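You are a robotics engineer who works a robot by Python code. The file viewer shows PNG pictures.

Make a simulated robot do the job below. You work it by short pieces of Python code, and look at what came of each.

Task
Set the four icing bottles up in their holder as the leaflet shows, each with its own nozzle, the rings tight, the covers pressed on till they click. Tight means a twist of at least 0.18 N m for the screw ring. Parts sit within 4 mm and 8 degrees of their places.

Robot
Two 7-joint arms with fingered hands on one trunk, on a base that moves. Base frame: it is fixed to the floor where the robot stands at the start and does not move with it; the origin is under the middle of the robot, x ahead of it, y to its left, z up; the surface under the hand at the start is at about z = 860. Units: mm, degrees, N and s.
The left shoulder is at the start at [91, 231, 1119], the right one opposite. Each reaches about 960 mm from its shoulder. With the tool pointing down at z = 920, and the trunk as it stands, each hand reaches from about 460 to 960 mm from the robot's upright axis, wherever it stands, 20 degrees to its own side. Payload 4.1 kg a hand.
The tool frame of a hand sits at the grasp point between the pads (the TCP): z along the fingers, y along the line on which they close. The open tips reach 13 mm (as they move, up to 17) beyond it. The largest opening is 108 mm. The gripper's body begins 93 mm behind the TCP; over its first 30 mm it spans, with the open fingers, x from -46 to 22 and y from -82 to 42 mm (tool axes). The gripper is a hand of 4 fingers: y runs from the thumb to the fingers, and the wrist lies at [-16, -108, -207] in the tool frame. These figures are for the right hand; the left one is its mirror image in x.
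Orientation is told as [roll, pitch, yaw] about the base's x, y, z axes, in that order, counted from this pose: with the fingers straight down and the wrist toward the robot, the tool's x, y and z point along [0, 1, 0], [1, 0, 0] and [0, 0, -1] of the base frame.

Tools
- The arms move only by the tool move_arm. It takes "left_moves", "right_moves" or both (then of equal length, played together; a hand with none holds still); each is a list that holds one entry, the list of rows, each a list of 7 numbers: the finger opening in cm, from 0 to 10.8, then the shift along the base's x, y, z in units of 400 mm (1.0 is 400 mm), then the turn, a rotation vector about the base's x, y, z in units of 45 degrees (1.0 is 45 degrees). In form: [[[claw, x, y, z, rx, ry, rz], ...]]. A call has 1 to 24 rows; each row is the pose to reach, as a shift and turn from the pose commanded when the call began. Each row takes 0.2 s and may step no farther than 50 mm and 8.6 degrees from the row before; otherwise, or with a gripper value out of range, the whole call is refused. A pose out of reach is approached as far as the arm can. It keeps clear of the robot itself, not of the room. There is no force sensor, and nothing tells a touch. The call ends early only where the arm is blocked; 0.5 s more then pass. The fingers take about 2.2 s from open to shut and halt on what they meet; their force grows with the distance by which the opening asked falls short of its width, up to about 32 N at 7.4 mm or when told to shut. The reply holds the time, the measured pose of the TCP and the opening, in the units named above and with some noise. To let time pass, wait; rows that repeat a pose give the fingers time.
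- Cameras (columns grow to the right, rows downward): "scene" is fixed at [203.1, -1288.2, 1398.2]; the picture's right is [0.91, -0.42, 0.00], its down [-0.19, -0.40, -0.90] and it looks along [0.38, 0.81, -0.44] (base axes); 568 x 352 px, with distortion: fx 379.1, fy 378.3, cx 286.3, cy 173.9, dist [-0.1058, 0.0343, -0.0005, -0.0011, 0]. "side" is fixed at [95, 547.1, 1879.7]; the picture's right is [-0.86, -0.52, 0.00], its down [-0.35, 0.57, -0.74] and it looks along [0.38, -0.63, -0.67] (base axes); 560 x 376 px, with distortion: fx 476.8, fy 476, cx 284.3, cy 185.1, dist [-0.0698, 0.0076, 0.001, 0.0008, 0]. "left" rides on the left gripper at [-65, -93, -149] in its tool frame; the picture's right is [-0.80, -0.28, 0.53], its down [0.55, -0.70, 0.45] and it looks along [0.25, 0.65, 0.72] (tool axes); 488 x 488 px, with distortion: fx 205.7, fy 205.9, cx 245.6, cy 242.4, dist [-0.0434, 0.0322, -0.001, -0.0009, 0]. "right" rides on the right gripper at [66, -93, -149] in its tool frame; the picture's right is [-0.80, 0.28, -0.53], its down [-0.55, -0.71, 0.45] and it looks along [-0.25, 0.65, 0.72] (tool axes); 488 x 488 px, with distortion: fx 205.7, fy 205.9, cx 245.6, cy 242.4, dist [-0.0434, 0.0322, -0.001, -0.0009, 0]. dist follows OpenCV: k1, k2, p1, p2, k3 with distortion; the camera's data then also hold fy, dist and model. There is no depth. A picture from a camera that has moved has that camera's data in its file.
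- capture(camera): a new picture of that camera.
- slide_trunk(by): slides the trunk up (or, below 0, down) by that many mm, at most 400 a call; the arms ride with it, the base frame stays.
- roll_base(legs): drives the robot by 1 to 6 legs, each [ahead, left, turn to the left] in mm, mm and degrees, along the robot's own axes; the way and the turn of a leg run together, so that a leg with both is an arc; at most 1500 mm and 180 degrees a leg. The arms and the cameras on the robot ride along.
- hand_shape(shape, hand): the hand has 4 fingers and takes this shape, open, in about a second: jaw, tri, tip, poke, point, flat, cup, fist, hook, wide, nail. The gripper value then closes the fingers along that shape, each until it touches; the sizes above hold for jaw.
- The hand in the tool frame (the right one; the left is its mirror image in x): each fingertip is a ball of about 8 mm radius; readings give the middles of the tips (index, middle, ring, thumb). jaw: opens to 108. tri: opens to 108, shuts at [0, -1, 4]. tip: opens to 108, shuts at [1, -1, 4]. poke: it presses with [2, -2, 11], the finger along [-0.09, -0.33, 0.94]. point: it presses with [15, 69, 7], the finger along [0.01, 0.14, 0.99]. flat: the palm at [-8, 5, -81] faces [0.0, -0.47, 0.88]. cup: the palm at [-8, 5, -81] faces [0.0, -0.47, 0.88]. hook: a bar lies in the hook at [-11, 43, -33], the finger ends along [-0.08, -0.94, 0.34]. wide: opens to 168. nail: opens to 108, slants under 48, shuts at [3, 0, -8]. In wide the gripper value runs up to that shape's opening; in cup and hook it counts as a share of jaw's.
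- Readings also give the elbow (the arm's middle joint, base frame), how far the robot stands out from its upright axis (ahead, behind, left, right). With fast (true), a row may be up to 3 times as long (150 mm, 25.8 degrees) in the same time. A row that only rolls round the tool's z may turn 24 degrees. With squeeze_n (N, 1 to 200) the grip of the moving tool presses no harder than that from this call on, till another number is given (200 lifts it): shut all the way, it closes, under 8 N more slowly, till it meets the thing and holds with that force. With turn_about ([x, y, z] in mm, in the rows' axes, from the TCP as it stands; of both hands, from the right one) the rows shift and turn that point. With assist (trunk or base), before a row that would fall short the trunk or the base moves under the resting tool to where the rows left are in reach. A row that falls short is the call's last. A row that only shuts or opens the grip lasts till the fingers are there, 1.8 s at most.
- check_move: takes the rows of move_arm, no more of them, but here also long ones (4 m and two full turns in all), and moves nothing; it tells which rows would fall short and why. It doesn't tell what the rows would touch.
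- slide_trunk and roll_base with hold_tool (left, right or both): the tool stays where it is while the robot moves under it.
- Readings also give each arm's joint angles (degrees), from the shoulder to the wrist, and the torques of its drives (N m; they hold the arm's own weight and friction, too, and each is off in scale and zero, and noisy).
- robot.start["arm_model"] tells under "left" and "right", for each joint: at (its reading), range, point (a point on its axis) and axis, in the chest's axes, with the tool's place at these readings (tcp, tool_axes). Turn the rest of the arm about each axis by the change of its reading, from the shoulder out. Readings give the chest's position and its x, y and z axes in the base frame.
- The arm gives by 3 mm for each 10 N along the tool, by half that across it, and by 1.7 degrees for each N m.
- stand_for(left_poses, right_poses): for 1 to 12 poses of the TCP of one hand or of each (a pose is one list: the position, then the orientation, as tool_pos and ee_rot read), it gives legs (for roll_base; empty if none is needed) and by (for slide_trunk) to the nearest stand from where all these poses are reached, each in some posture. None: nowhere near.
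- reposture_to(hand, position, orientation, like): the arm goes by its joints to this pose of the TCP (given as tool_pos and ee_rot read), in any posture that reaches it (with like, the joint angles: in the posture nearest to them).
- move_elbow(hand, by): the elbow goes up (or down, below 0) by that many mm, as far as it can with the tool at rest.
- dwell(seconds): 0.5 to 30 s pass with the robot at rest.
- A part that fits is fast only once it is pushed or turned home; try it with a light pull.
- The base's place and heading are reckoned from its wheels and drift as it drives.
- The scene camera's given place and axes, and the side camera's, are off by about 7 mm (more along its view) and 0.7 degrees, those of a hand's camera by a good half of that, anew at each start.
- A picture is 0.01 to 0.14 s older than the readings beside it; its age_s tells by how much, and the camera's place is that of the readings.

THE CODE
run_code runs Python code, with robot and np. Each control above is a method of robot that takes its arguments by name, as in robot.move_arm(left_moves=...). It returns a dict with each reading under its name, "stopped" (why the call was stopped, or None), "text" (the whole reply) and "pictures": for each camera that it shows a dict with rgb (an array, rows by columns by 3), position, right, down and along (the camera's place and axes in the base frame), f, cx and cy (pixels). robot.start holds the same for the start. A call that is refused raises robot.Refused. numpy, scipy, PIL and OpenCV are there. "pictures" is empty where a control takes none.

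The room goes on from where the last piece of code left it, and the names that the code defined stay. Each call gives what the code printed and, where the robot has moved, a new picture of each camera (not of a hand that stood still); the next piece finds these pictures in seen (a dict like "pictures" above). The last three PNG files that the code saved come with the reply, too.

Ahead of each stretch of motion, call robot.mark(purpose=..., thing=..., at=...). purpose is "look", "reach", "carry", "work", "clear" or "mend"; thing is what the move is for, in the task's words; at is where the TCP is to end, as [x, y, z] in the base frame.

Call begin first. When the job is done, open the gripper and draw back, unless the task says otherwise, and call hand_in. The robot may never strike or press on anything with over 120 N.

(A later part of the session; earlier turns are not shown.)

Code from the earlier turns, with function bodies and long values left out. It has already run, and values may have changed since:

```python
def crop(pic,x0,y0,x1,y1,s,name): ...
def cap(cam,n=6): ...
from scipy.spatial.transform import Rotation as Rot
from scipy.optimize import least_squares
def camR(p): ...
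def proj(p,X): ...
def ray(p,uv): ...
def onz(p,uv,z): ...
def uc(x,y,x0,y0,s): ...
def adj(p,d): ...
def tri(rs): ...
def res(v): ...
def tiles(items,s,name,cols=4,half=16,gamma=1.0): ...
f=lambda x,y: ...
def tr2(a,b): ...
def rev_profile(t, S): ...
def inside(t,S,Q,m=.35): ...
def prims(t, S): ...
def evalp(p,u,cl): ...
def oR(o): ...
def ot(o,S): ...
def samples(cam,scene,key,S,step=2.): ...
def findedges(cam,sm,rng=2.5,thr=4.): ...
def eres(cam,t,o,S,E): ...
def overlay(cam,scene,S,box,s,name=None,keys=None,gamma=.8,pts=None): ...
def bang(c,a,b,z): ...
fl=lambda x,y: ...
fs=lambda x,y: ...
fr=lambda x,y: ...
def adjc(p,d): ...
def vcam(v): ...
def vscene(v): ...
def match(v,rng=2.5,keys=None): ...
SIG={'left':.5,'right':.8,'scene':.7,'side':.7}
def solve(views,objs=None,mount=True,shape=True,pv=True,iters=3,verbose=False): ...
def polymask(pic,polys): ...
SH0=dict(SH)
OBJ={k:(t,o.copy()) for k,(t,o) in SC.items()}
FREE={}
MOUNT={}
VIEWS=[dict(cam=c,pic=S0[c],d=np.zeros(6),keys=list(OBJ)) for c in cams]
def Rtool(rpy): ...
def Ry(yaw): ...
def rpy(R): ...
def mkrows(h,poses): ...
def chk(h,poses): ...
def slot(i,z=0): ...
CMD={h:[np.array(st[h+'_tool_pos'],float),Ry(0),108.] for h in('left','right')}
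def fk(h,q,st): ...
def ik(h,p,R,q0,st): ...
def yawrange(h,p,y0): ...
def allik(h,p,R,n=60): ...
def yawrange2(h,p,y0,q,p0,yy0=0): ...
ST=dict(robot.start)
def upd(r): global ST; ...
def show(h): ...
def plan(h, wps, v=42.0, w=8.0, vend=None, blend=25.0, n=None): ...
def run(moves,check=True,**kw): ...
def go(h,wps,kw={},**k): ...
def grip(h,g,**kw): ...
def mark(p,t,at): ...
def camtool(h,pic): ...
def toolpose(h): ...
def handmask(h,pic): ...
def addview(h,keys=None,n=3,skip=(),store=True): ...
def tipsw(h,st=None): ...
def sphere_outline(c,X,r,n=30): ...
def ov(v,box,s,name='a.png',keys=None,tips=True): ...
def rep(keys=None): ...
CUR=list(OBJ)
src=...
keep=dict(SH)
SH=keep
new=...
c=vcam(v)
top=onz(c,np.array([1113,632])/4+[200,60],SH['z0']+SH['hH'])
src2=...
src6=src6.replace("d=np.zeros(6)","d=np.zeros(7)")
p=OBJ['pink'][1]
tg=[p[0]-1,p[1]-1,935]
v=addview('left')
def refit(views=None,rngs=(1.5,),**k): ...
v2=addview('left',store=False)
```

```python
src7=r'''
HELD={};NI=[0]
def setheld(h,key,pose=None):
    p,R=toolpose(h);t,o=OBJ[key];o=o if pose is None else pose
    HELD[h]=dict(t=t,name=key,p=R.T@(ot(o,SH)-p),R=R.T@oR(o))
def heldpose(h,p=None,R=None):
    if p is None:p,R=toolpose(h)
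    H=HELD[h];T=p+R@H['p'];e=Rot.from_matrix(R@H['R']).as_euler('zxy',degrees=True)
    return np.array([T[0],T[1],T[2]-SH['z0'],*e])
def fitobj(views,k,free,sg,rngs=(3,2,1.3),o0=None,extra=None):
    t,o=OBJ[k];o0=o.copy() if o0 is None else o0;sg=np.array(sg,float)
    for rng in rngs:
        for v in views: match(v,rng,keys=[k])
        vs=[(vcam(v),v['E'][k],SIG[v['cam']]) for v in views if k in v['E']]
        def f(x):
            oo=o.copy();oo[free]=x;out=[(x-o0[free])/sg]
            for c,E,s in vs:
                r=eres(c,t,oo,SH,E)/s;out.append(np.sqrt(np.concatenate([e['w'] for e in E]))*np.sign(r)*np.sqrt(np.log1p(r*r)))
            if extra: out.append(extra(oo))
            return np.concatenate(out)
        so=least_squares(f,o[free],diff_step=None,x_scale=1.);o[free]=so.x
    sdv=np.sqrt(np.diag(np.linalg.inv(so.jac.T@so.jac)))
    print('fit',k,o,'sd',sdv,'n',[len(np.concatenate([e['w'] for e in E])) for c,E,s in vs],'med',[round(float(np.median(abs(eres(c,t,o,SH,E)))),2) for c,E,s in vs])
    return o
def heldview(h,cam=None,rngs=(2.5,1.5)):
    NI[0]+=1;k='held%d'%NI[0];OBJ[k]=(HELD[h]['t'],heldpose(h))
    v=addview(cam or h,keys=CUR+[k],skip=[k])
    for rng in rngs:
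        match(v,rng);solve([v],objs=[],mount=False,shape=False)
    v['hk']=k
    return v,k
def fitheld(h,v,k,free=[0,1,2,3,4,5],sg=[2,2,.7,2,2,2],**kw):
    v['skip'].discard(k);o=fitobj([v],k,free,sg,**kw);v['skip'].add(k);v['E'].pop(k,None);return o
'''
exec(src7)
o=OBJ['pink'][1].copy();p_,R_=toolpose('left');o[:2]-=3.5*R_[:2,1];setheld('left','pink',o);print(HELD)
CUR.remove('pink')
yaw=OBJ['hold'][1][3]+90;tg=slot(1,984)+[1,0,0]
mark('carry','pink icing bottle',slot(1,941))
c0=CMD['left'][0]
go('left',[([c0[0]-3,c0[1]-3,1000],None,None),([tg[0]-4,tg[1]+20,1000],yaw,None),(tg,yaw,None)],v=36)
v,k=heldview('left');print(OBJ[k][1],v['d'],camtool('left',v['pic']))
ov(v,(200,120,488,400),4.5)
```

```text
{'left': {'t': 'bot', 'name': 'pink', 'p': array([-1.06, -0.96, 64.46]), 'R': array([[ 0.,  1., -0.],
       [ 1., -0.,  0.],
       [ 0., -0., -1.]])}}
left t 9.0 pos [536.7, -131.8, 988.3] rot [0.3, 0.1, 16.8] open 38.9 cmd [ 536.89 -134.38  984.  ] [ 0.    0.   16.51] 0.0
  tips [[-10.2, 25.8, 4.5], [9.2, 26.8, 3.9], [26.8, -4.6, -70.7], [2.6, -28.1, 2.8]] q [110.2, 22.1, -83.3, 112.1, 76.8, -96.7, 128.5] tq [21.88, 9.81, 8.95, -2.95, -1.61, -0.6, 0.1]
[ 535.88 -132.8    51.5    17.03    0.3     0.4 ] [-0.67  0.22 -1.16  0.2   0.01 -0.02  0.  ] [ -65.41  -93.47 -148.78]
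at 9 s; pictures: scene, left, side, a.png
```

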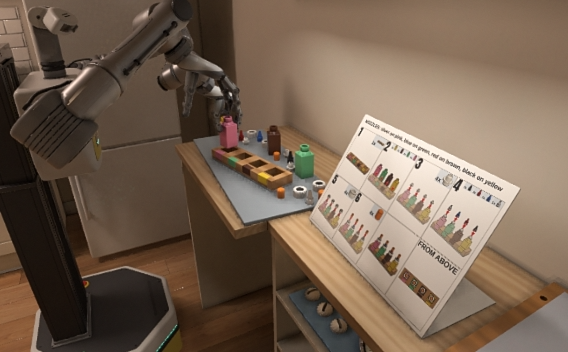

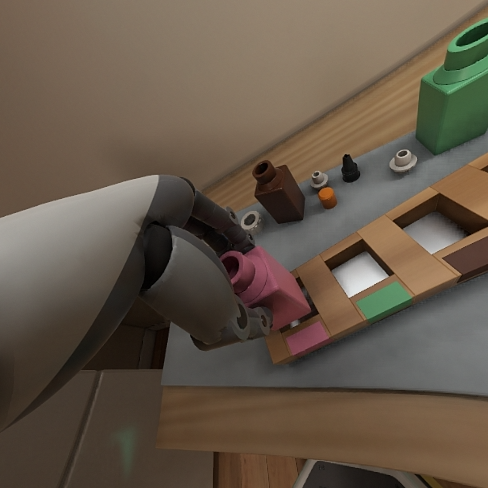

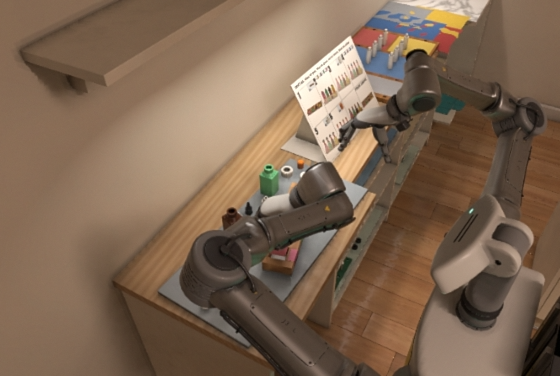

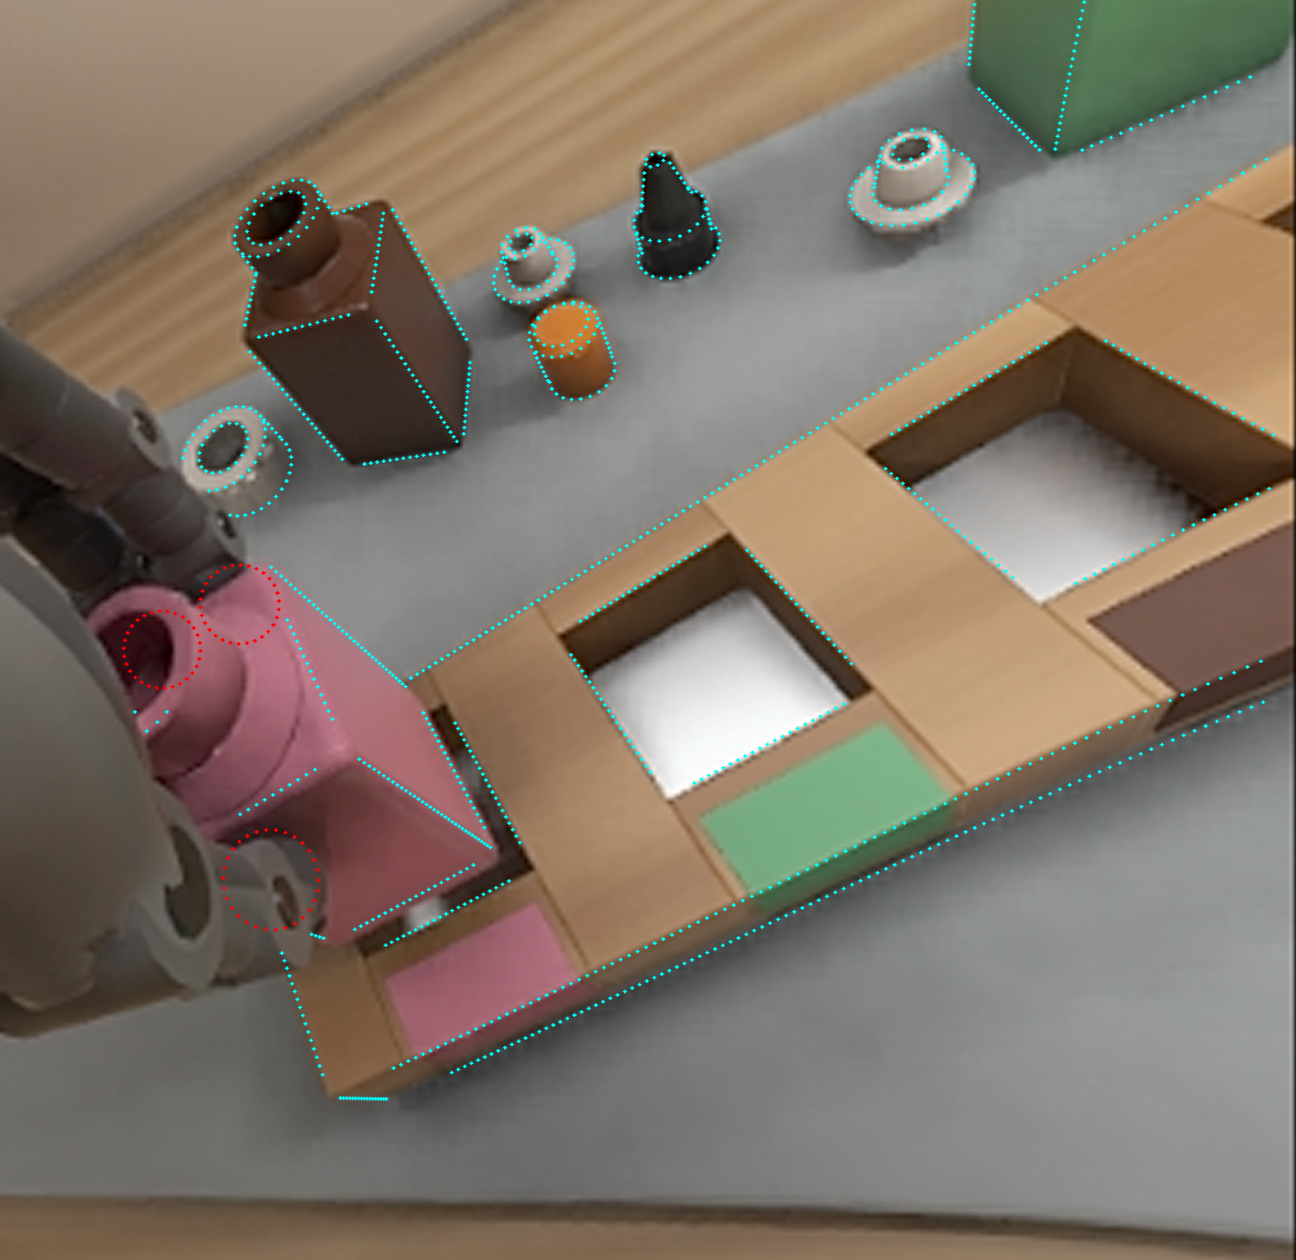

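```python
sd=refit([v],(1.5,1.2));rep(['hold']);print([w['d'] for w in VIEWS if w['cam']=='left'])
pic=cap('left',1);print(pic['position']-v['pic']['position'])
vs=addview('scene',keys=CUR+[k],skip=[k],store=False)
v['skip'].discard(k);vs['skip'].discard(k)
o=fitobj([v,vs],k,[0,1,2,3,4,5],[2,2,.7,2,2,2]);v['skip'].add(k);v['E'].pop(k)
print('slot',slot(1),OBJ['hold'][1][3]+90)
ov(v,(200,220,340,370),7,tips=False);ov(vs,(205,105,265,170),12,'b.png')
```

```text
med res [0.21 0.29 0.23 0.23 0.19 0.19 0.22]
med res [0.22 0.29 0.23 0.23 0.19 0.19 0.21]
{'left': [-0.68, 3.32, 15.21, 0.08, 0.54, -0.2, -0.32], 'right': [1.2, -3.4, -0.37, -0.23, -0.17, -0.26, -0.11], 'scene': [2.42, -1.17, 4.05, 0.06, -0.09, -0.02, 0.25], 'side': [0.32, -0.49, 3.26, 0.01, 0.41, -0.07, -0.05]}
{'z0': 871.7, 'bw': 21.3, 'bh': 75.6, 'bsr': 20.0, 'bsh': 85.0, 'bnr': 13.8, 'bir': 9.5, 'bH': 98.2, 'hL': 159.4, 'hW': 40.0, 'hH': 36.7, 'hp': 77.8, 'hh': 22.9, 'hy': 6.1, 'ipr': 7.7, 'ifz': 11.0, 'ift': 12.2, 'ifr': 13.5, 'isr': 8.2, 'iH': 25.9, 'ihr': 3.9, 'nfr': 12.1, 'nft': 2.0, 'nsr': 10.3, 'nsh': 16.7, 'ncr': 8.8, 'ntr': 2.7, 'nH': 39.9, 'rr': 18.3, 'rH': 20.0, 'rir': 10.9, 'cr': 10.2, 'cH': 25.6, 'itr': 6.6, 'ch': 23.2, 'ctr': 8.0}
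hold [ 563.87 -248.06    0.    -73.37    0.      0.  ]
[array([-0.05, -0.21,  0.41, -0.06, -0.04, -0.01,  0.  ]), array([-0.14, -0.23,  0.22,  0.02,  0.02,  0.01,  0.  ]), array([ 0.35,  0.34, -0.32, -0.02,  0.05,  0.  ,  0.  ]), array([-0.25,  0.23, -0.28,  0.08,  0.02, -0.02,  0.  ])]
[-0.  0.  0.]
fit held1 [ 534.88 -133.76   51.68   17.72    0.29    0.66] sd [0.15 0.15 0.43 0.18 0.15 0.15] n [146, 75] med [0.19, 0.22]
slot [ 536.34 -134.44    0.  ] 16.63050615911088
at 9 s; pictures: a.png, b.png
```

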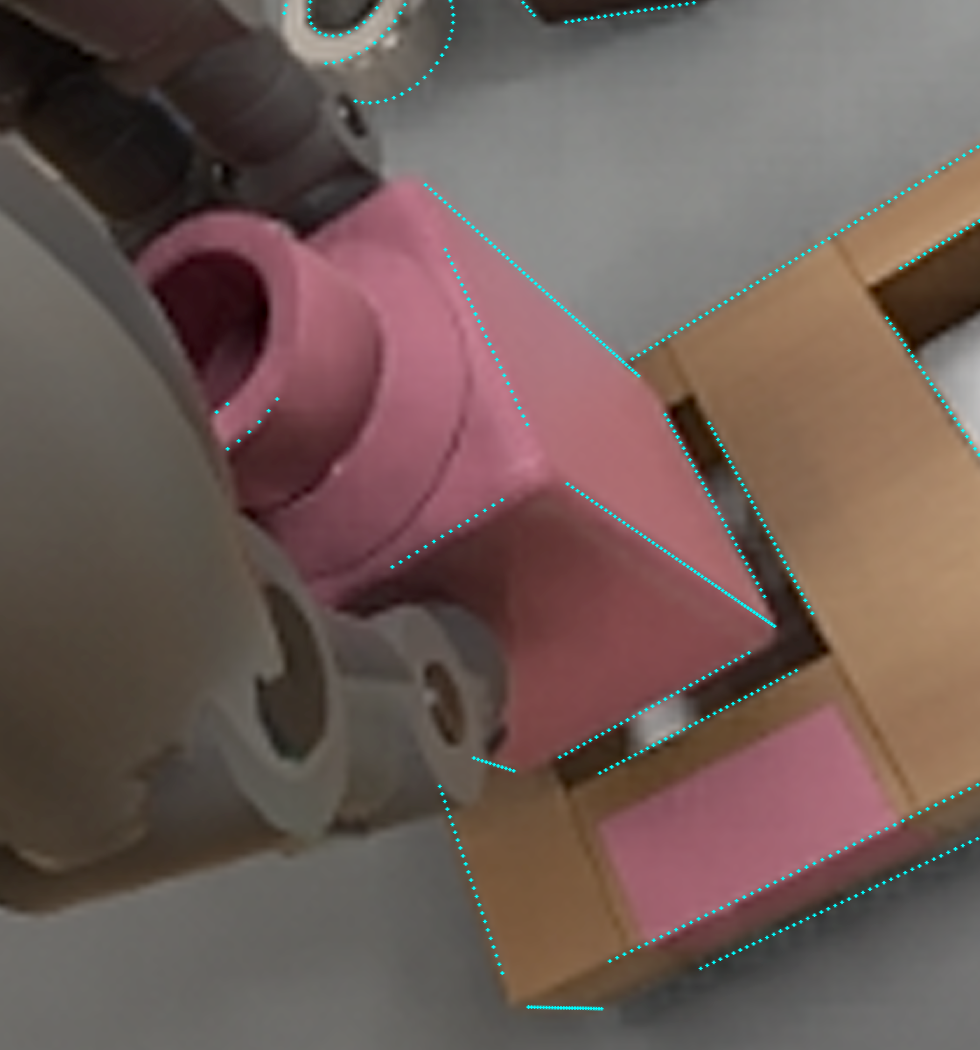

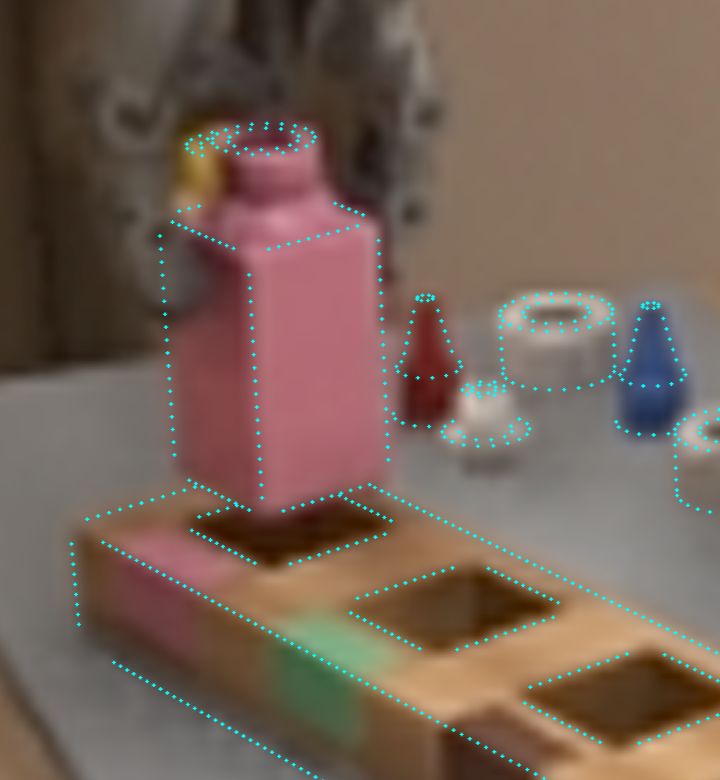

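```python
setheld('left',k);HELD['left']['name']='pink'
c0=CMD['left'][0]
go('left',[(c0+[1.4,0.3,-8],rpy(CMD['left'][1])[2]-.7,None)],n=3)
print(heldpose('left'),slot(1))
```

```text
left t 10.1 pos [537.4, -133.2, 978.5] rot [0.2, 0.0, 16.0] open 38.9 cmd [ 538.29 -134.08  976.  ] [ 0.    0.   15.81] 0.0
  tips [[-10.2, 25.8, 4.5], [9.2, 26.8, 3.9], [26.8, -4.6, -70.7], [2.6, -28.1, 2.8]] q [109.3, 22.0, -84.1, 112.7, 75.3, -96.0, 128.5] tq [22.89, 9.73, 9.33, -2.7, -1.55, -0.69, 0.07]
[ 535.69 -135.22   41.88   16.92    0.23    0.53] [ 536.34 -134.44    0.  ]
at 10 s; pictures: scene, left, side
```

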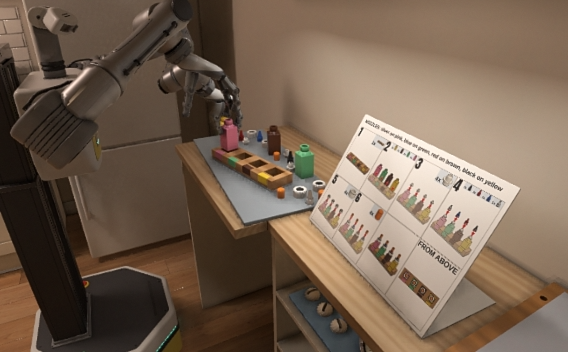

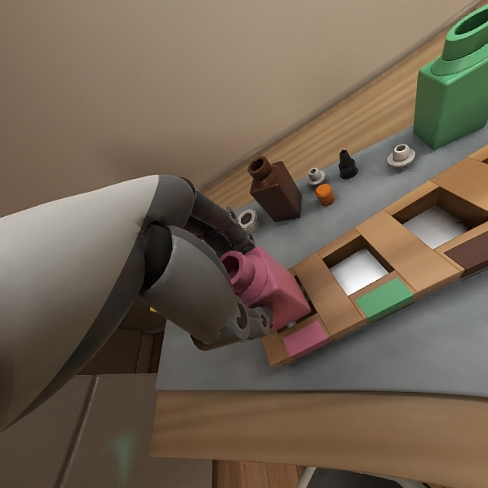

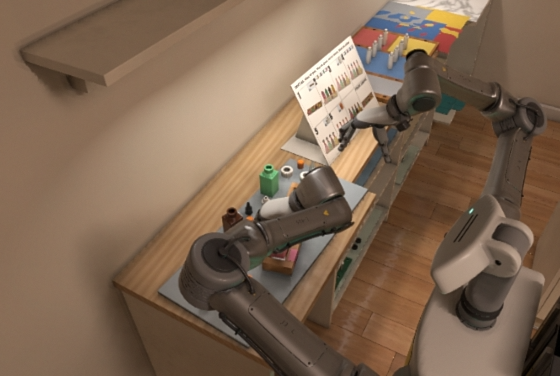

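```python
v,k=heldview('left');print(v['d'],camtool('left',v['pic']));o=fitheld('left',v,k,sg=[1,1,.3,.5,.3,.3])
e=slot(1)[:2]-o[:2];print(e)
if abs(e).max()<1.6:
    setheld('left',k);c0=CMD['left'][0]
    go('left',[(c0+[e[0],e[1],-3],None,None),(c0+[e[0],e[1],-32],None,None)],v=9,blend=1)
    print(heldpose('left'))
    v,k=heldview('left');o=fitheld('left',v,k,sg=[1,1,2,.5,1,1]);ov(v,(200,220,340,370),7,tips=False)
```

```text
[-0.41  0.47 -0.64  0.04  0.07 -0.02  0.  ] [ -63.66  -92.16 -148.82]
fit held2 [ 536.31 -133.16   41.95   16.89    0.27    0.59] sd [0.13 0.13 0.29 0.17 0.14 0.12] n [139] med [0.18]
[ 0.03 -1.28]
left t 11.6 pos [535.8, -132.8, 946.5] rot [0.2, 0.0, 15.9] open 38.4 cmd [ 538.31 -135.36  944.  ] [ 0.    0.   15.81] 0.0
  tips [[-10.2, 25.8, 4.5], [9.2, 26.8, 3.9], [26.8, -4.6, -70.7], [2.6, -28.1, 2.8]] q [106.8, 20.6, -86.5, 113.2, 72.0, -95.2, 130.5] tq [22.37, 8.99, 9.35, -2.33, -1.58, -0.67, 0.1]
[ 534.71 -132.75    9.95   16.79    0.27    0.59]
fit held3 [ 534.8  -134.19   10.7    16.08    0.41    0.28] sd [0.63 0.51 1.28 0.27 0.49 0.54] n [79] med [0.24]
at 12 s; pictures: scene, left, side, a.png
```

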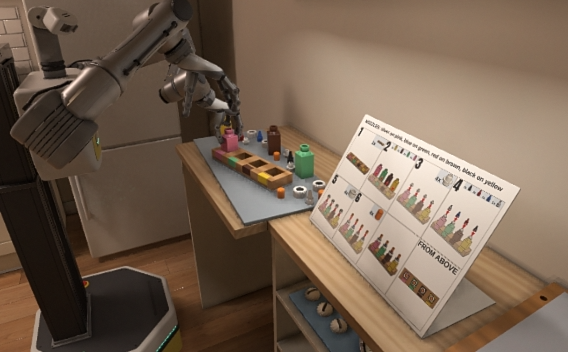

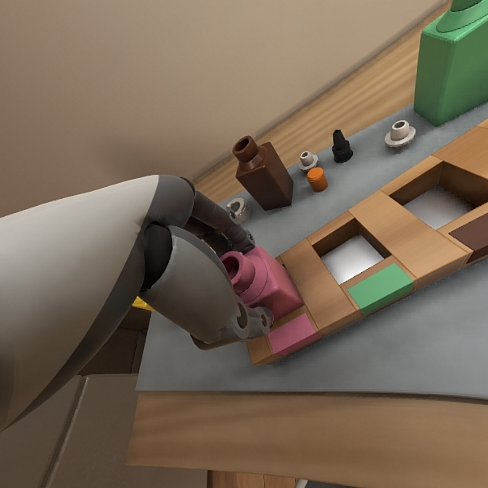

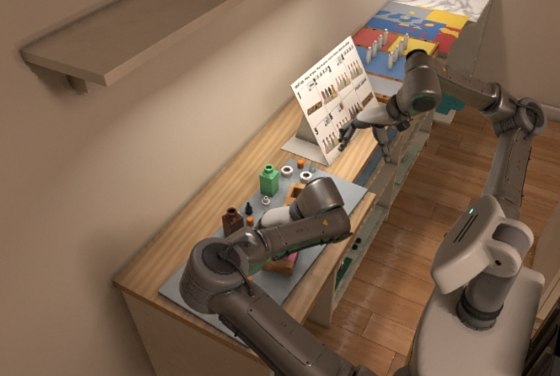

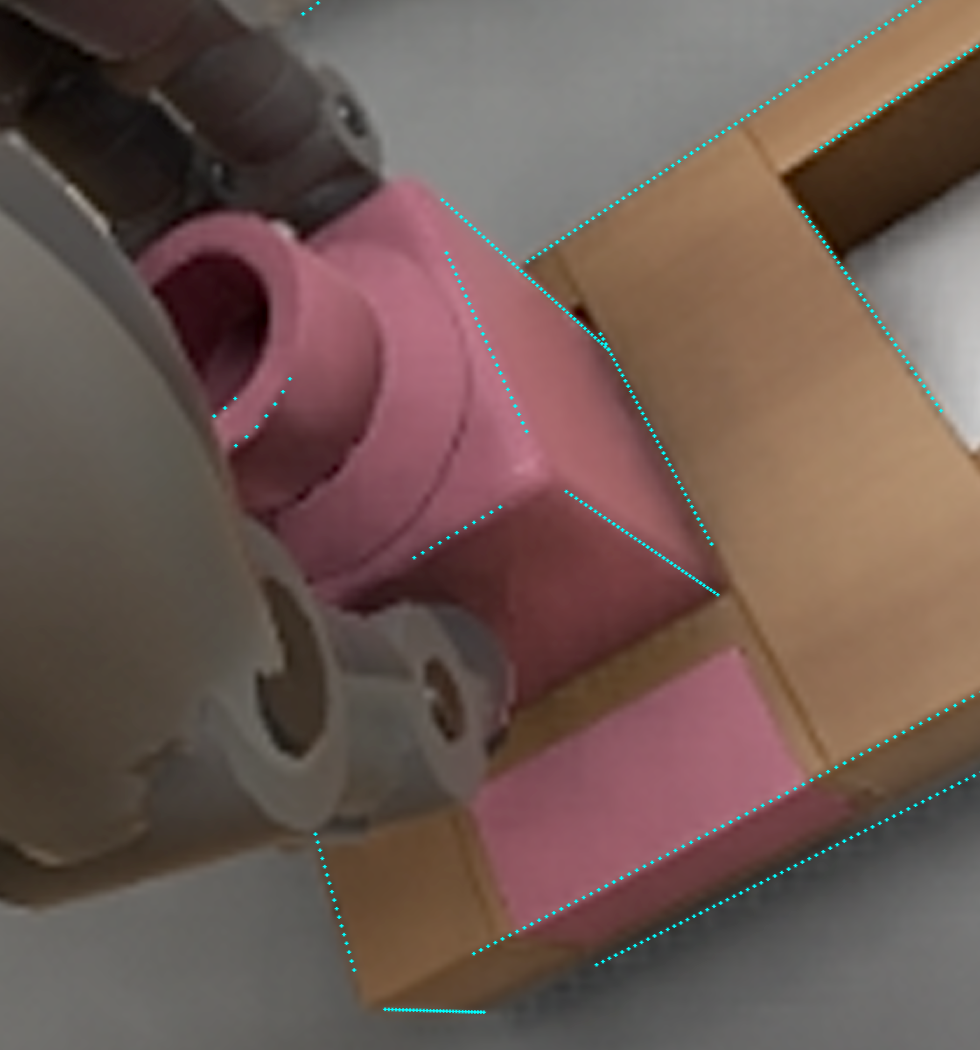

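```python
w=VIEWS[6];c=vcam(w);zt=SH['z0']+SH['hH']
for t_,f_ in [((1074,328),(1058,405)),((729,535),(742,586))]:
    top=onz(c,np.array(t_)/4.5+[200,120],zt)
    ds=np.arange(20,40,.25);e=[np.linalg.norm((proj(c,top-[0,0,d])-[200,120])*4.5-f_) for d in ds];print('depth',ds[np.argmin(e)],min(e))
def handcal(h):
    vs=[w for w in VIEWS if w['cam']==h]
    Rs=[camR(w['pic'])@Rtool(w.get('st',robot.start)[h+'_ee_rot']) for w in vs]   # tool->cam
    Rm=Rot.from_matrix(np.array(Rs)).mean().as_matrix()
    ts=np.array([(camR(w['pic']).T@Rm).T@(w['pic']['position']-np.array(w.get('st',robot.start)[h+'_tool_pos'])) for w in vs])
    HC[h]=(Rm,ts.mean(0));return ts,np.array([Rot.from_matrix(R@Rm.T).as_rotvec(degrees=True) for R in Rs])
HC={}
print(*handcal('left'),sep='\n');handcal('right')
def toolof(h,pic):
    R=camR(pic).T@HC[h][0];return pic['position']-R@HC[h][1],R
def toolpose(h): return toolof(h,robot.capture(camera=h)['pictures'][h])
for w in VIEWS[4:]:
    p,R=toolof('left',w['pic']);print(p,rpy(R),w['d'][:6])
```

```text
depth 29.0 1.9796999674874107
depth 28.5 1.860908852162561
[[ -63.89  -94.18 -148.79]
 [ -64.87  -92.7  -149.16]
 [ -64.93  -92.97 -149.  ]
 [ -65.45  -93.36 -148.83]
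 [ -63.91  -92.07 -148.78]
 [ -64.75  -93.95 -148.15]]
[[-0.04 -0.11  0.08]
 [ 0.06  0.07 -0.02]
 [ 0.07  0.03 -0.01]
 [-0.04  0.   -0.03]
 [-0.06 -0.06 -0.01]
 [-0.    0.07 -0.01]]
[ 492.56   35.57 1021.78] [-0.13 -0.19 21.95] [-0.14 -0.23  0.22  0.02  0.02  0.01]
[494.03  36.11 936.91] [-0.05 -0.16 21.95] [ 0.35  0.34 -0.32 -0.02  0.05  0.  ]
[ 536.79 -132.62  988.34] [ 0.31  0.08 16.76] [-0.25  0.23 -0.28  0.08  0.02 -0.02]
[ 538.3  -132.19  978.49] [ 0.15 -0.01 15.93] [-0.41  0.47 -0.64  0.04  0.07 -0.02]
[ 535.12 -133.11  945.87] [ 0.26 -0.04 15.92] [-0.89 -1.22 -0.03 -0.04  0.03  0.12]
at 12 s; pictures: none, as the robot has not moved
```

```python
PVS=(.7,.08)
c0=CMD['left'][0]
go('left',[(c0+[1,-.5,-4],None,None)],n=2)
grip('left',60)
OBJ['Pink']=('bot',np.r_[slot(1)[:2],7,OBJ['hold'][1][3]+90,0,0]);CUR.append('Pink');FREE['Pink']=[0,1,2,3]
p=OBJ['yellow'][1];c0=CMD['left'][0]
mark('reach','yellow icing bottle',[p[0],p[1],935])
go('left',[([c0[0],c0[1],1018],None,None),([p[0]+1.5,p[1]-1.5,1018],p[3],64),([p[0]+1.5,p[1]-1.5,985],p[3],62)],v=40,blend=20)
v=addview('left');sd=refit([v],(2.5,1.5));rep(['yellow','Pink','hold']);print(v['d'])
def vtool(v): 
    c=adjc(v['pic'],v['d']);p,R=toolof(v['cam'],c);return p,R
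print(vtool(v)[0]);ov(v,(200,120,488,400),4.5)
```

```text
left t 12.2 pos [535.8, -133.4, 944.0] rot [0.2, 0.0, 15.9] open 38.7 cmd [ 539.31 -135.86  940.  ] [ 0.    0.   15.81] 0.0
  tips [[-9.8, 26.2, 4.4], [9.2, 26.8, 3.9], [26.8, -4.6, -70.7], [2.6, -28.1, 2.8]] q [106.6, 20.5, -86.7, 113.1, 71.7, -95.1, 130.6] tq [20.08, 7.88, 7.32, -2.6, -1.09, -0.37, 0.01]
left t 13.6 pos [536.8, -134.6, 942.6] rot [0.2, 0.0, 16.0] open 59.4 cmd [ 539.31 -135.86  940.  ] [ 0.    0.   15.81] 60
  tips [[-9.9, 38.1, 4.2], [8.6, 37.1, 4.1], [27.0, -6.6, -62.2], [4.2, -38.3, 3.4]] q [106.4, 20.4, -86.8, 113.0, 71.6, -95.0, 130.6] tq [22.19, 8.25, 8.75, -2.42, -1.3, -0.61, 0.04]
left t 15.9 pos [572.3, 22.4, 985.4] rot [0.1, 0.1, -14.3] open 62.5 cmd [572.49  22.12 985.  ] [  0.     0.   -14.54] 62.0
  tips [[-9.9, 38.1, 4.2], [9.1, 38.9, 3.9], [26.9, -7.1, -59.9], [4.3, -38.8, 3.3]] q [96.7, 52.4, -82.2, 130.1, 61.8, -75.7, 90.5] tq [21.95, 6.01, 9.05, -2.08, -1.26, -0.07, 0.08]
med res [0.22 0.29 0.23 0.24 0.19 0.19 0.21 0.21 0.25 0.39]
med res [0.23 0.3  0.24 0.24 0.18 0.19 0.2  0.21 0.24 0.22]
{'left': [-0.99, 2.92, 15.16, 0.08, 0.5, -0.23, -0.16], 'right': [1.38, -3.11, -0.14, -0.19, -0.14, -0.27, -0.15], 'scene': [1.97, -1.02, 2.59, 0.09, -0.12, -0.06, 0.23], 'side': [-0.47, -0.79, 2.36, 0.03, 0.37, -0.08, -0.07]}
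{'z0': 870.9, 'bw': 21.3, 'bh': 75.9, 'bsr': 20.0, 'bsh': 85.0, 'bnr': 13.8, 'bir': 9.5, 'bH': 98.4, 'hL': 159.6, 'hW': 40.0, 'hH': 37.0, 'hp': 77.9, 'hh': 22.9, 'hy': 6.1, 'ipr': 8.4, 'ifz': 11.0, 'ift': 12.3, 'ifr': 13.5, 'isr': 8.3, 'iH': 25.9, 'ihr': 4.0, 'nfr': 12.1, 'nft': 2.0, 'nsr': 10.4, 'nsh': 16.8, 'ncr': 8.9, 'ntr': 2.7, 'nH': 40.0, 'rr': 18.3, 'rH': 20.2, 'rir': 10.9, 'cr': 10.2, 'cH': 25.9, 'itr': 6.6, 'ch': 23.4, 'ctr': 8.0}
yellow [571.32  23.75   0.   -14.67   0.     0.  ]
Pink [ 536.75 -134.53    7.7    17.73    0.      0.  ]
hold [ 564.   -248.22    0.    -73.45    0.      0.  ]
[-0.35 -0.6   0.08 -0.02  0.03  0.03  0.  ]
[572.03  23.47 984.98]
at 16 s; pictures: scene, left, side, a.png
```

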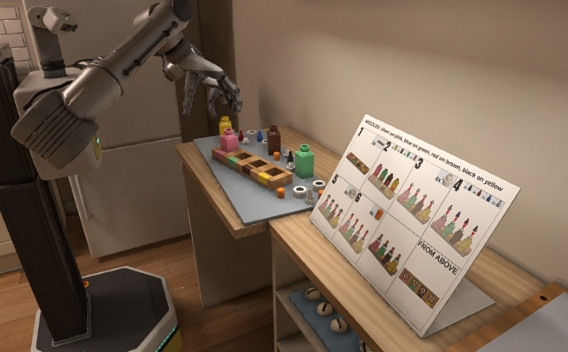

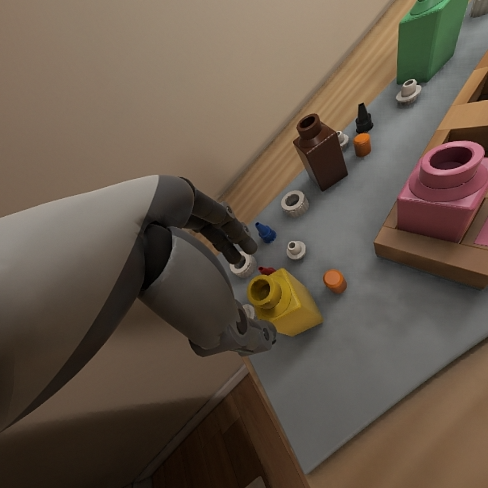

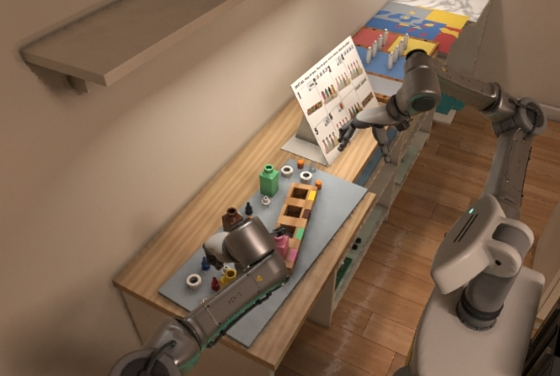

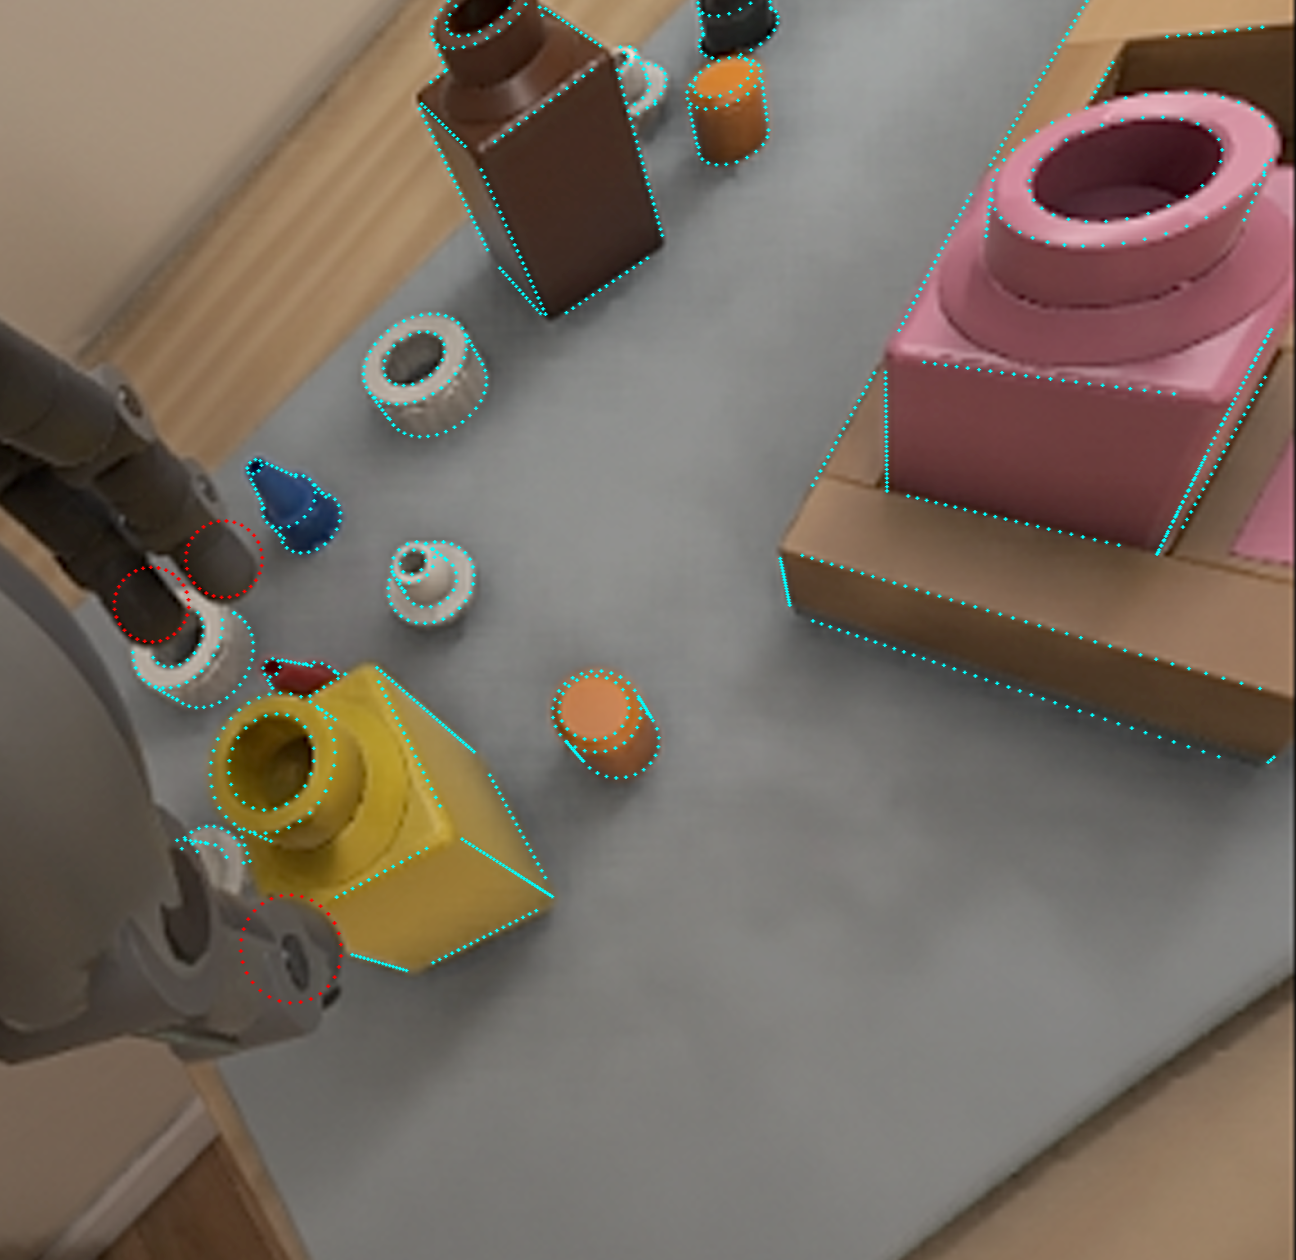

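```python
p=OBJ['yellow'][1];c0=CMD['left'][0];pt=vtool(v)[0]
e=np.r_[p[:2]-pt[:2],935-pt[2]]+[1.2,-.3,-1]
go('left',[(c0+e,p[3],None)],v=22)
grip('left',0,squeeze_n=12)
setheld('left','yellow');H=HELD['left'];print(H['p']);T=np.array(ST['left_fingertips']);H['p'][1]=(T[:2,1].mean()+T[3,1])/2
CUR.remove('yellow')
yaw=OBJ['hold'][1][3];tg=slot(4,986)
mark('carry','yellow icing bottle',slot(4,943))
c0=CMD['left'][0]
go('left',[([c0[0]+5,c0[1],1030],None,None),([600,-80,1062],-30,None),([605,-200,1062],-55,None),([tg[0],tg[1],1030],yaw,None),(tg,yaw,None)],v=42,blend=25)
v,k=heldview('left');print(v['d']);o=fitheld('left',v,k);print(slot(4),yaw)
ov(v,(200,120,488,400),4.5)
```

```text
left t 17.0 pos [572.6, 21.1, 935.3] rot [0.2, 0.0, -14.3] open 62.5 cmd [572.98  22.1  934.02] [  0.     0.   -14.67] 62.0
  tips [[-9.9, 38.1, 4.2], [9.1, 38.9, 3.9], [26.9, -7.1, -59.9], [4.3, -38.8, 3.3]] q [92.2, 50.5, -85.9, 130.5, 54.0, -74.8, 93.4] tq [21.31, 5.55, 8.94, -1.31, -1.39, -0.1, 0.09]
left t 18.5 pos [571.4, 23.0, 933.9] rot [0.2, 0.0, -14.8] open 40.6 cmd [572.98  22.1  934.02] [  0.     0.   -14.67] 0
  tips [[-10.0, 24.8, 4.1], [9.2, 27.7, 4.0], [27.2, -7.1, -61.7], [2.4, -30.0, 3.3]] q [92.1, 50.7, -85.9, 130.6, 54.0, -74.4, 92.9] tq [21.56, 5.79, 9.16, -0.99, -1.45, -0.04, 0.1]
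[-0.09 -0.93 64.38]
left t 22.8 pos [604.9, -356.6, 987.1] rot [0.0, 0.3, -73.4] open 38.6 cmd [ 603.13 -358.46  986.  ] [  0.     0.   -73.45] 0.0
  tips [[-10.0, 26.5, 3.3], [9.2, 27.7, 4.0], [27.0, -4.3, -70.3], [1.6, -29.3, 3.0]] q [104.6, -1.1, -70.6, 57.8, 92.7, -56.2, 7.8] tq [24.67, 11.88, 8.42, -1.37, -0.88, 0.96, 0.04]
[-0.46  1.28 -0.27  0.06  0.02  0.02  0.  ]
fit held4 [ 603.04 -354.98   51.53  -74.05    0.87   -0.43] sd [0.19 0.19 0.62 0.23 0.17 0.15] n [135] med [0.19]
[ 603.13 -358.46    0.  ] -73.45021886361917
at 23 s; pictures: scene, left, side, a.png
```

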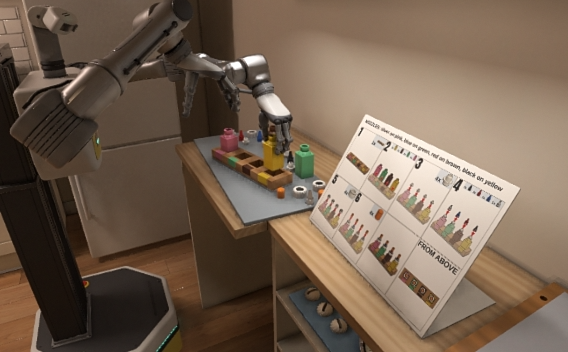

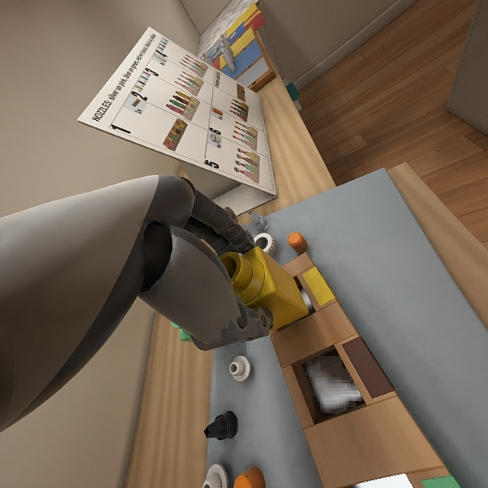

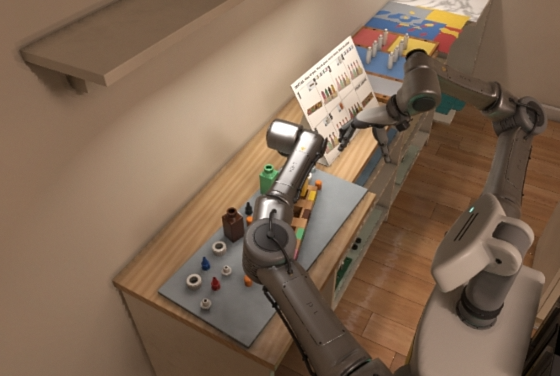

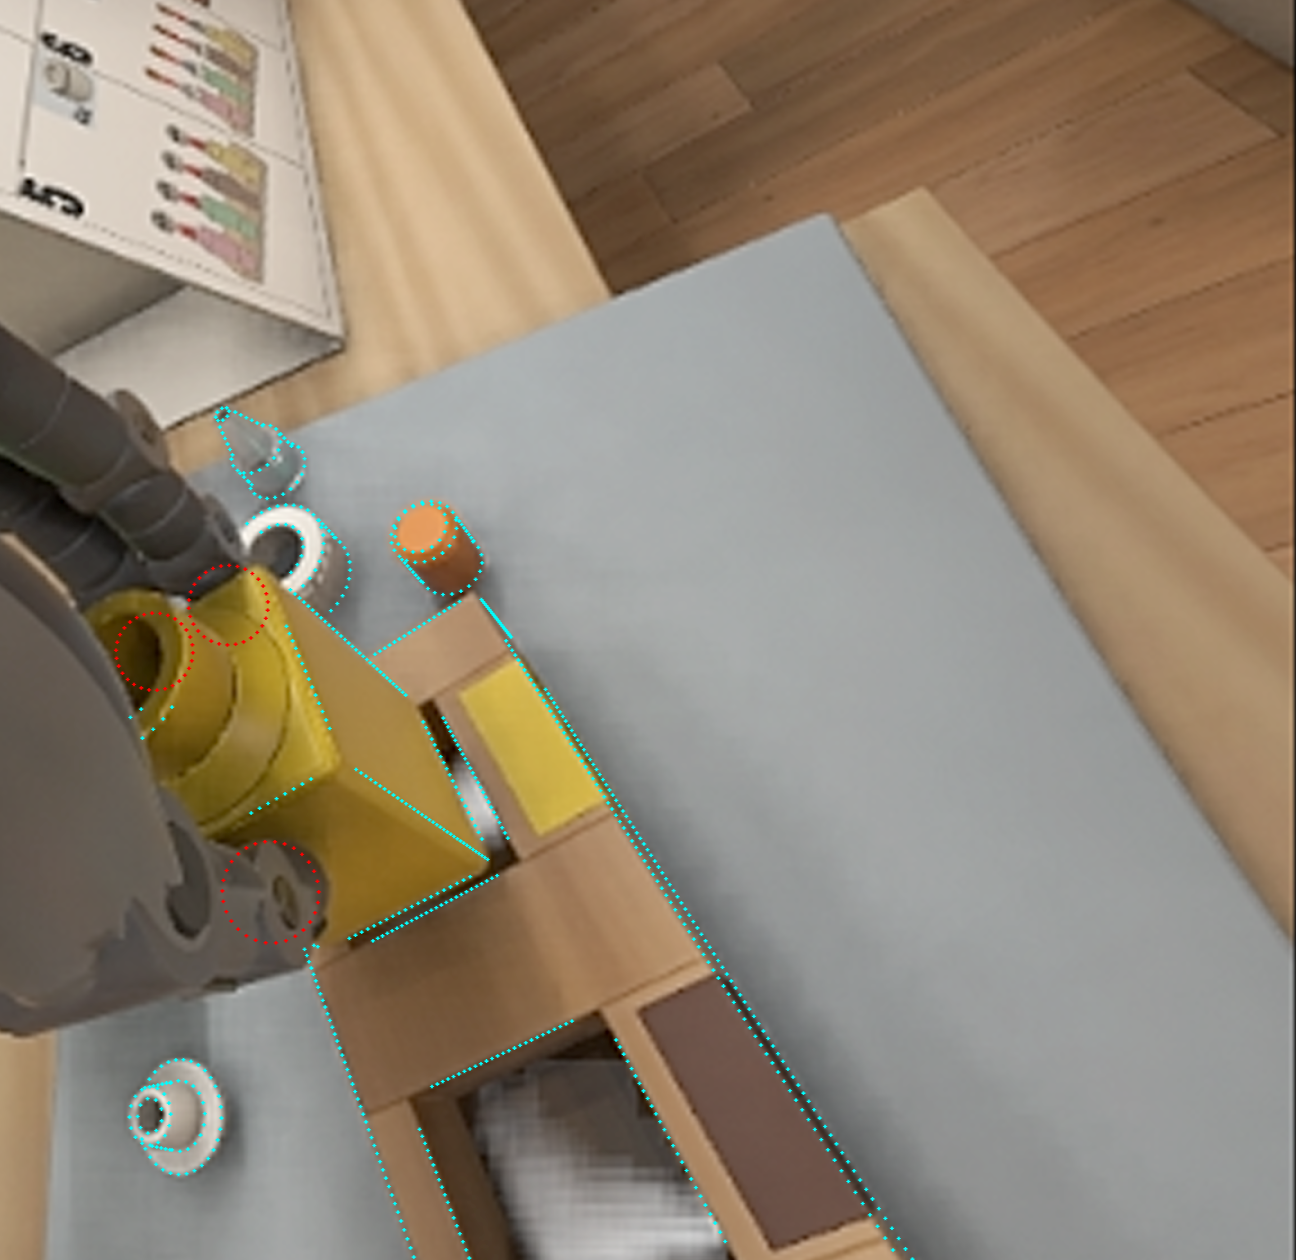

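```python
sd=refit([v],(1.5,));rep(['hold']);print(v['d'])
def corr(h,o,tgt,yawt=None,dz=0,tilt=0.):
    # new command that moves held object's foot o to tgt (xy), lowering by dz
    p0,R0,_=CMD[h];dy=0 if yawt is None else (yawt-o[3]+45)%90-45
    dR=Rot.from_euler('z',dy,degrees=True)*Rot.from_rotvec([-o[4]*tilt,-o[5]*tilt,0],degrees=True)
    foot=ot(o,SH);arm=foot-p0
    return p0+np.r_[tgt[:2]-o[:2],dz]-(dR.apply(arm)-arm),dR.as_matrix()@R0
o=fitheld('left',v,k);setheld('left',k)
p,R=corr('left',o,slot(4),OBJ['hold'][1][3],-10,tilt=.5)
go('left',[(p,R,None)],n=3)
v,k=heldview('left');o=fitheld('left',v,k,sg=[1.5,1.5,.3,.5,.3,.3]);print(slot(4))
```

```text
med res [0.23 0.3  0.24 0.24 0.18 0.2  0.2  0.21 0.24 0.22 0.19]
{'left': [-0.99, 3.06, 14.44, 0.08, 0.48, -0.25, -0.2], 'right': [1.64, -2.55, -1.17, -0.2, -0.14, -0.3, -0.03], 'scene': [0.96, -1.57, 1.83, 0.11, -0.15, -0.08, 0.17], 'side': [0.08, -1.11, 0.56, 0.03, 0.36, -0.11, 0.02]}
{'z0': 871.3, 'bw': 21.3, 'bh': 75.9, 'bsr': 20.0, 'bsh': 85.0, 'bnr': 13.9, 'bir': 9.5, 'bH': 98.5, 'hL': 159.6, 'hW': 40.0, 'hH': 37.1, 'hp': 77.9, 'hh': 22.9, 'hy': 6.1, 'ipr': 8.4, 'ifz': 11.0, 'ift': 12.3, 'ifr': 13.5, 'isr': 8.3, 'iH': 25.9, 'ihr': 4.0, 'nfr': 12.1, 'nft': 2.0, 'nsr': 10.4, 'nsh': 16.8, 'ncr': 9.1, 'ntr': 2.8, 'nH': 40.0, 'rr': 18.3, 'rH': 20.2, 'rir': 10.9, 'cr': 10.3, 'cH': 26.0, 'itr': 6.6, 'ch': 23.4, 'ctr': 8.1}
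hold [ 563.37 -248.59    0.    -73.48    0.      0.  ]
[-0.09  0.43  0.17  0.06  0.02 -0.    0.  ]
fit held4 [ 602.49 -355.47   51.13  -74.19    0.99   -0.41] sd [0.18 0.18 0.61 0.23 0.16 0.15] n [136] med [0.2]
left t 23.9 pos [602.4, -358.3, 976.4] rot [-0.2, -0.4, -72.8] open 38.6 cmd [ 603.34 -361.33  976.02] [ -0.34  -0.41 -72.73] 0.0
  tips [[-10.0, 26.5, 3.3], [9.2, 27.7, 4.0], [27.0, -4.3, -70.3], [1.6, -29.3, 3.0]] q [103.5, -0.8, -71.3, 59.4, 91.2, -54.6, 9.6] tq [25.56, 11.12, 8.68, -1.63, -0.96, 0.85, 0.07]
fit held5 [ 601.7  -357.73   41.32  -73.67    0.16   -0.34] sd [0.13 0.14 0.29 0.2  0.12 0.12] n [133] med [0.16]
[ 602.44 -358.9     0.  ]
at 24 s; pictures: scene, left, side
```

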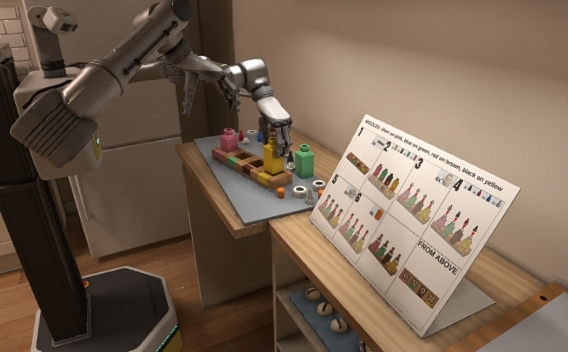

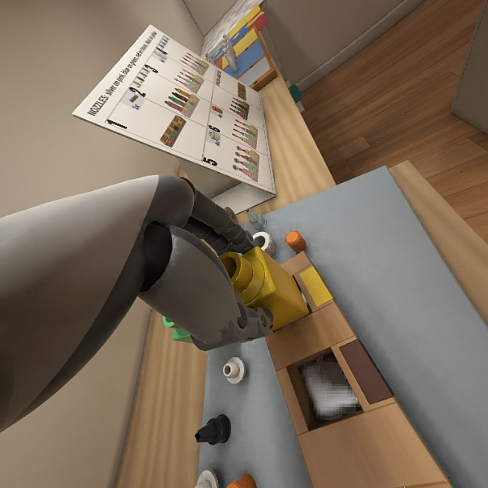

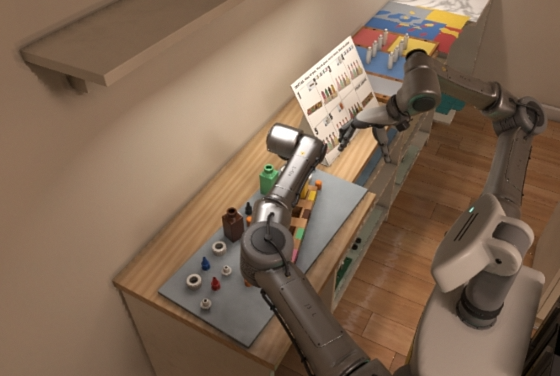

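```python
setheld('left',k)
p,R=corr('left',o,slot(4),OBJ['hold'][1][3],0)
go('left',[(p+[0,0,-2],R,None),(p+[0,0,-33.5],R,None)],v=9,blend=1)
print(heldpose('left'))
```

```text
left t 25.5 pos [603.5, -360.7, 945.1] rot [-0.4, -0.3, -72.4] open 38.6 cmd [ 604.09 -362.49  942.52] [ -0.34  -0.41 -72.54] 0.0
  tips [[-8.9, 25.7, 4.3], [9.2, 27.7, 4.0], [27.0, -4.3, -70.3], [1.6, -29.3, 3.0]] q [103.5, -1.0, -77.2, 59.8, 93.5, -49.6, 10.7] tq [24.75, 11.1, 8.4, -1.71, -1.03, 0.92, 0.11]
[ 602.11 -359.96    8.68  -73.22    0.15   -0.24]
at 26 s; pictures: scene, left, side
```

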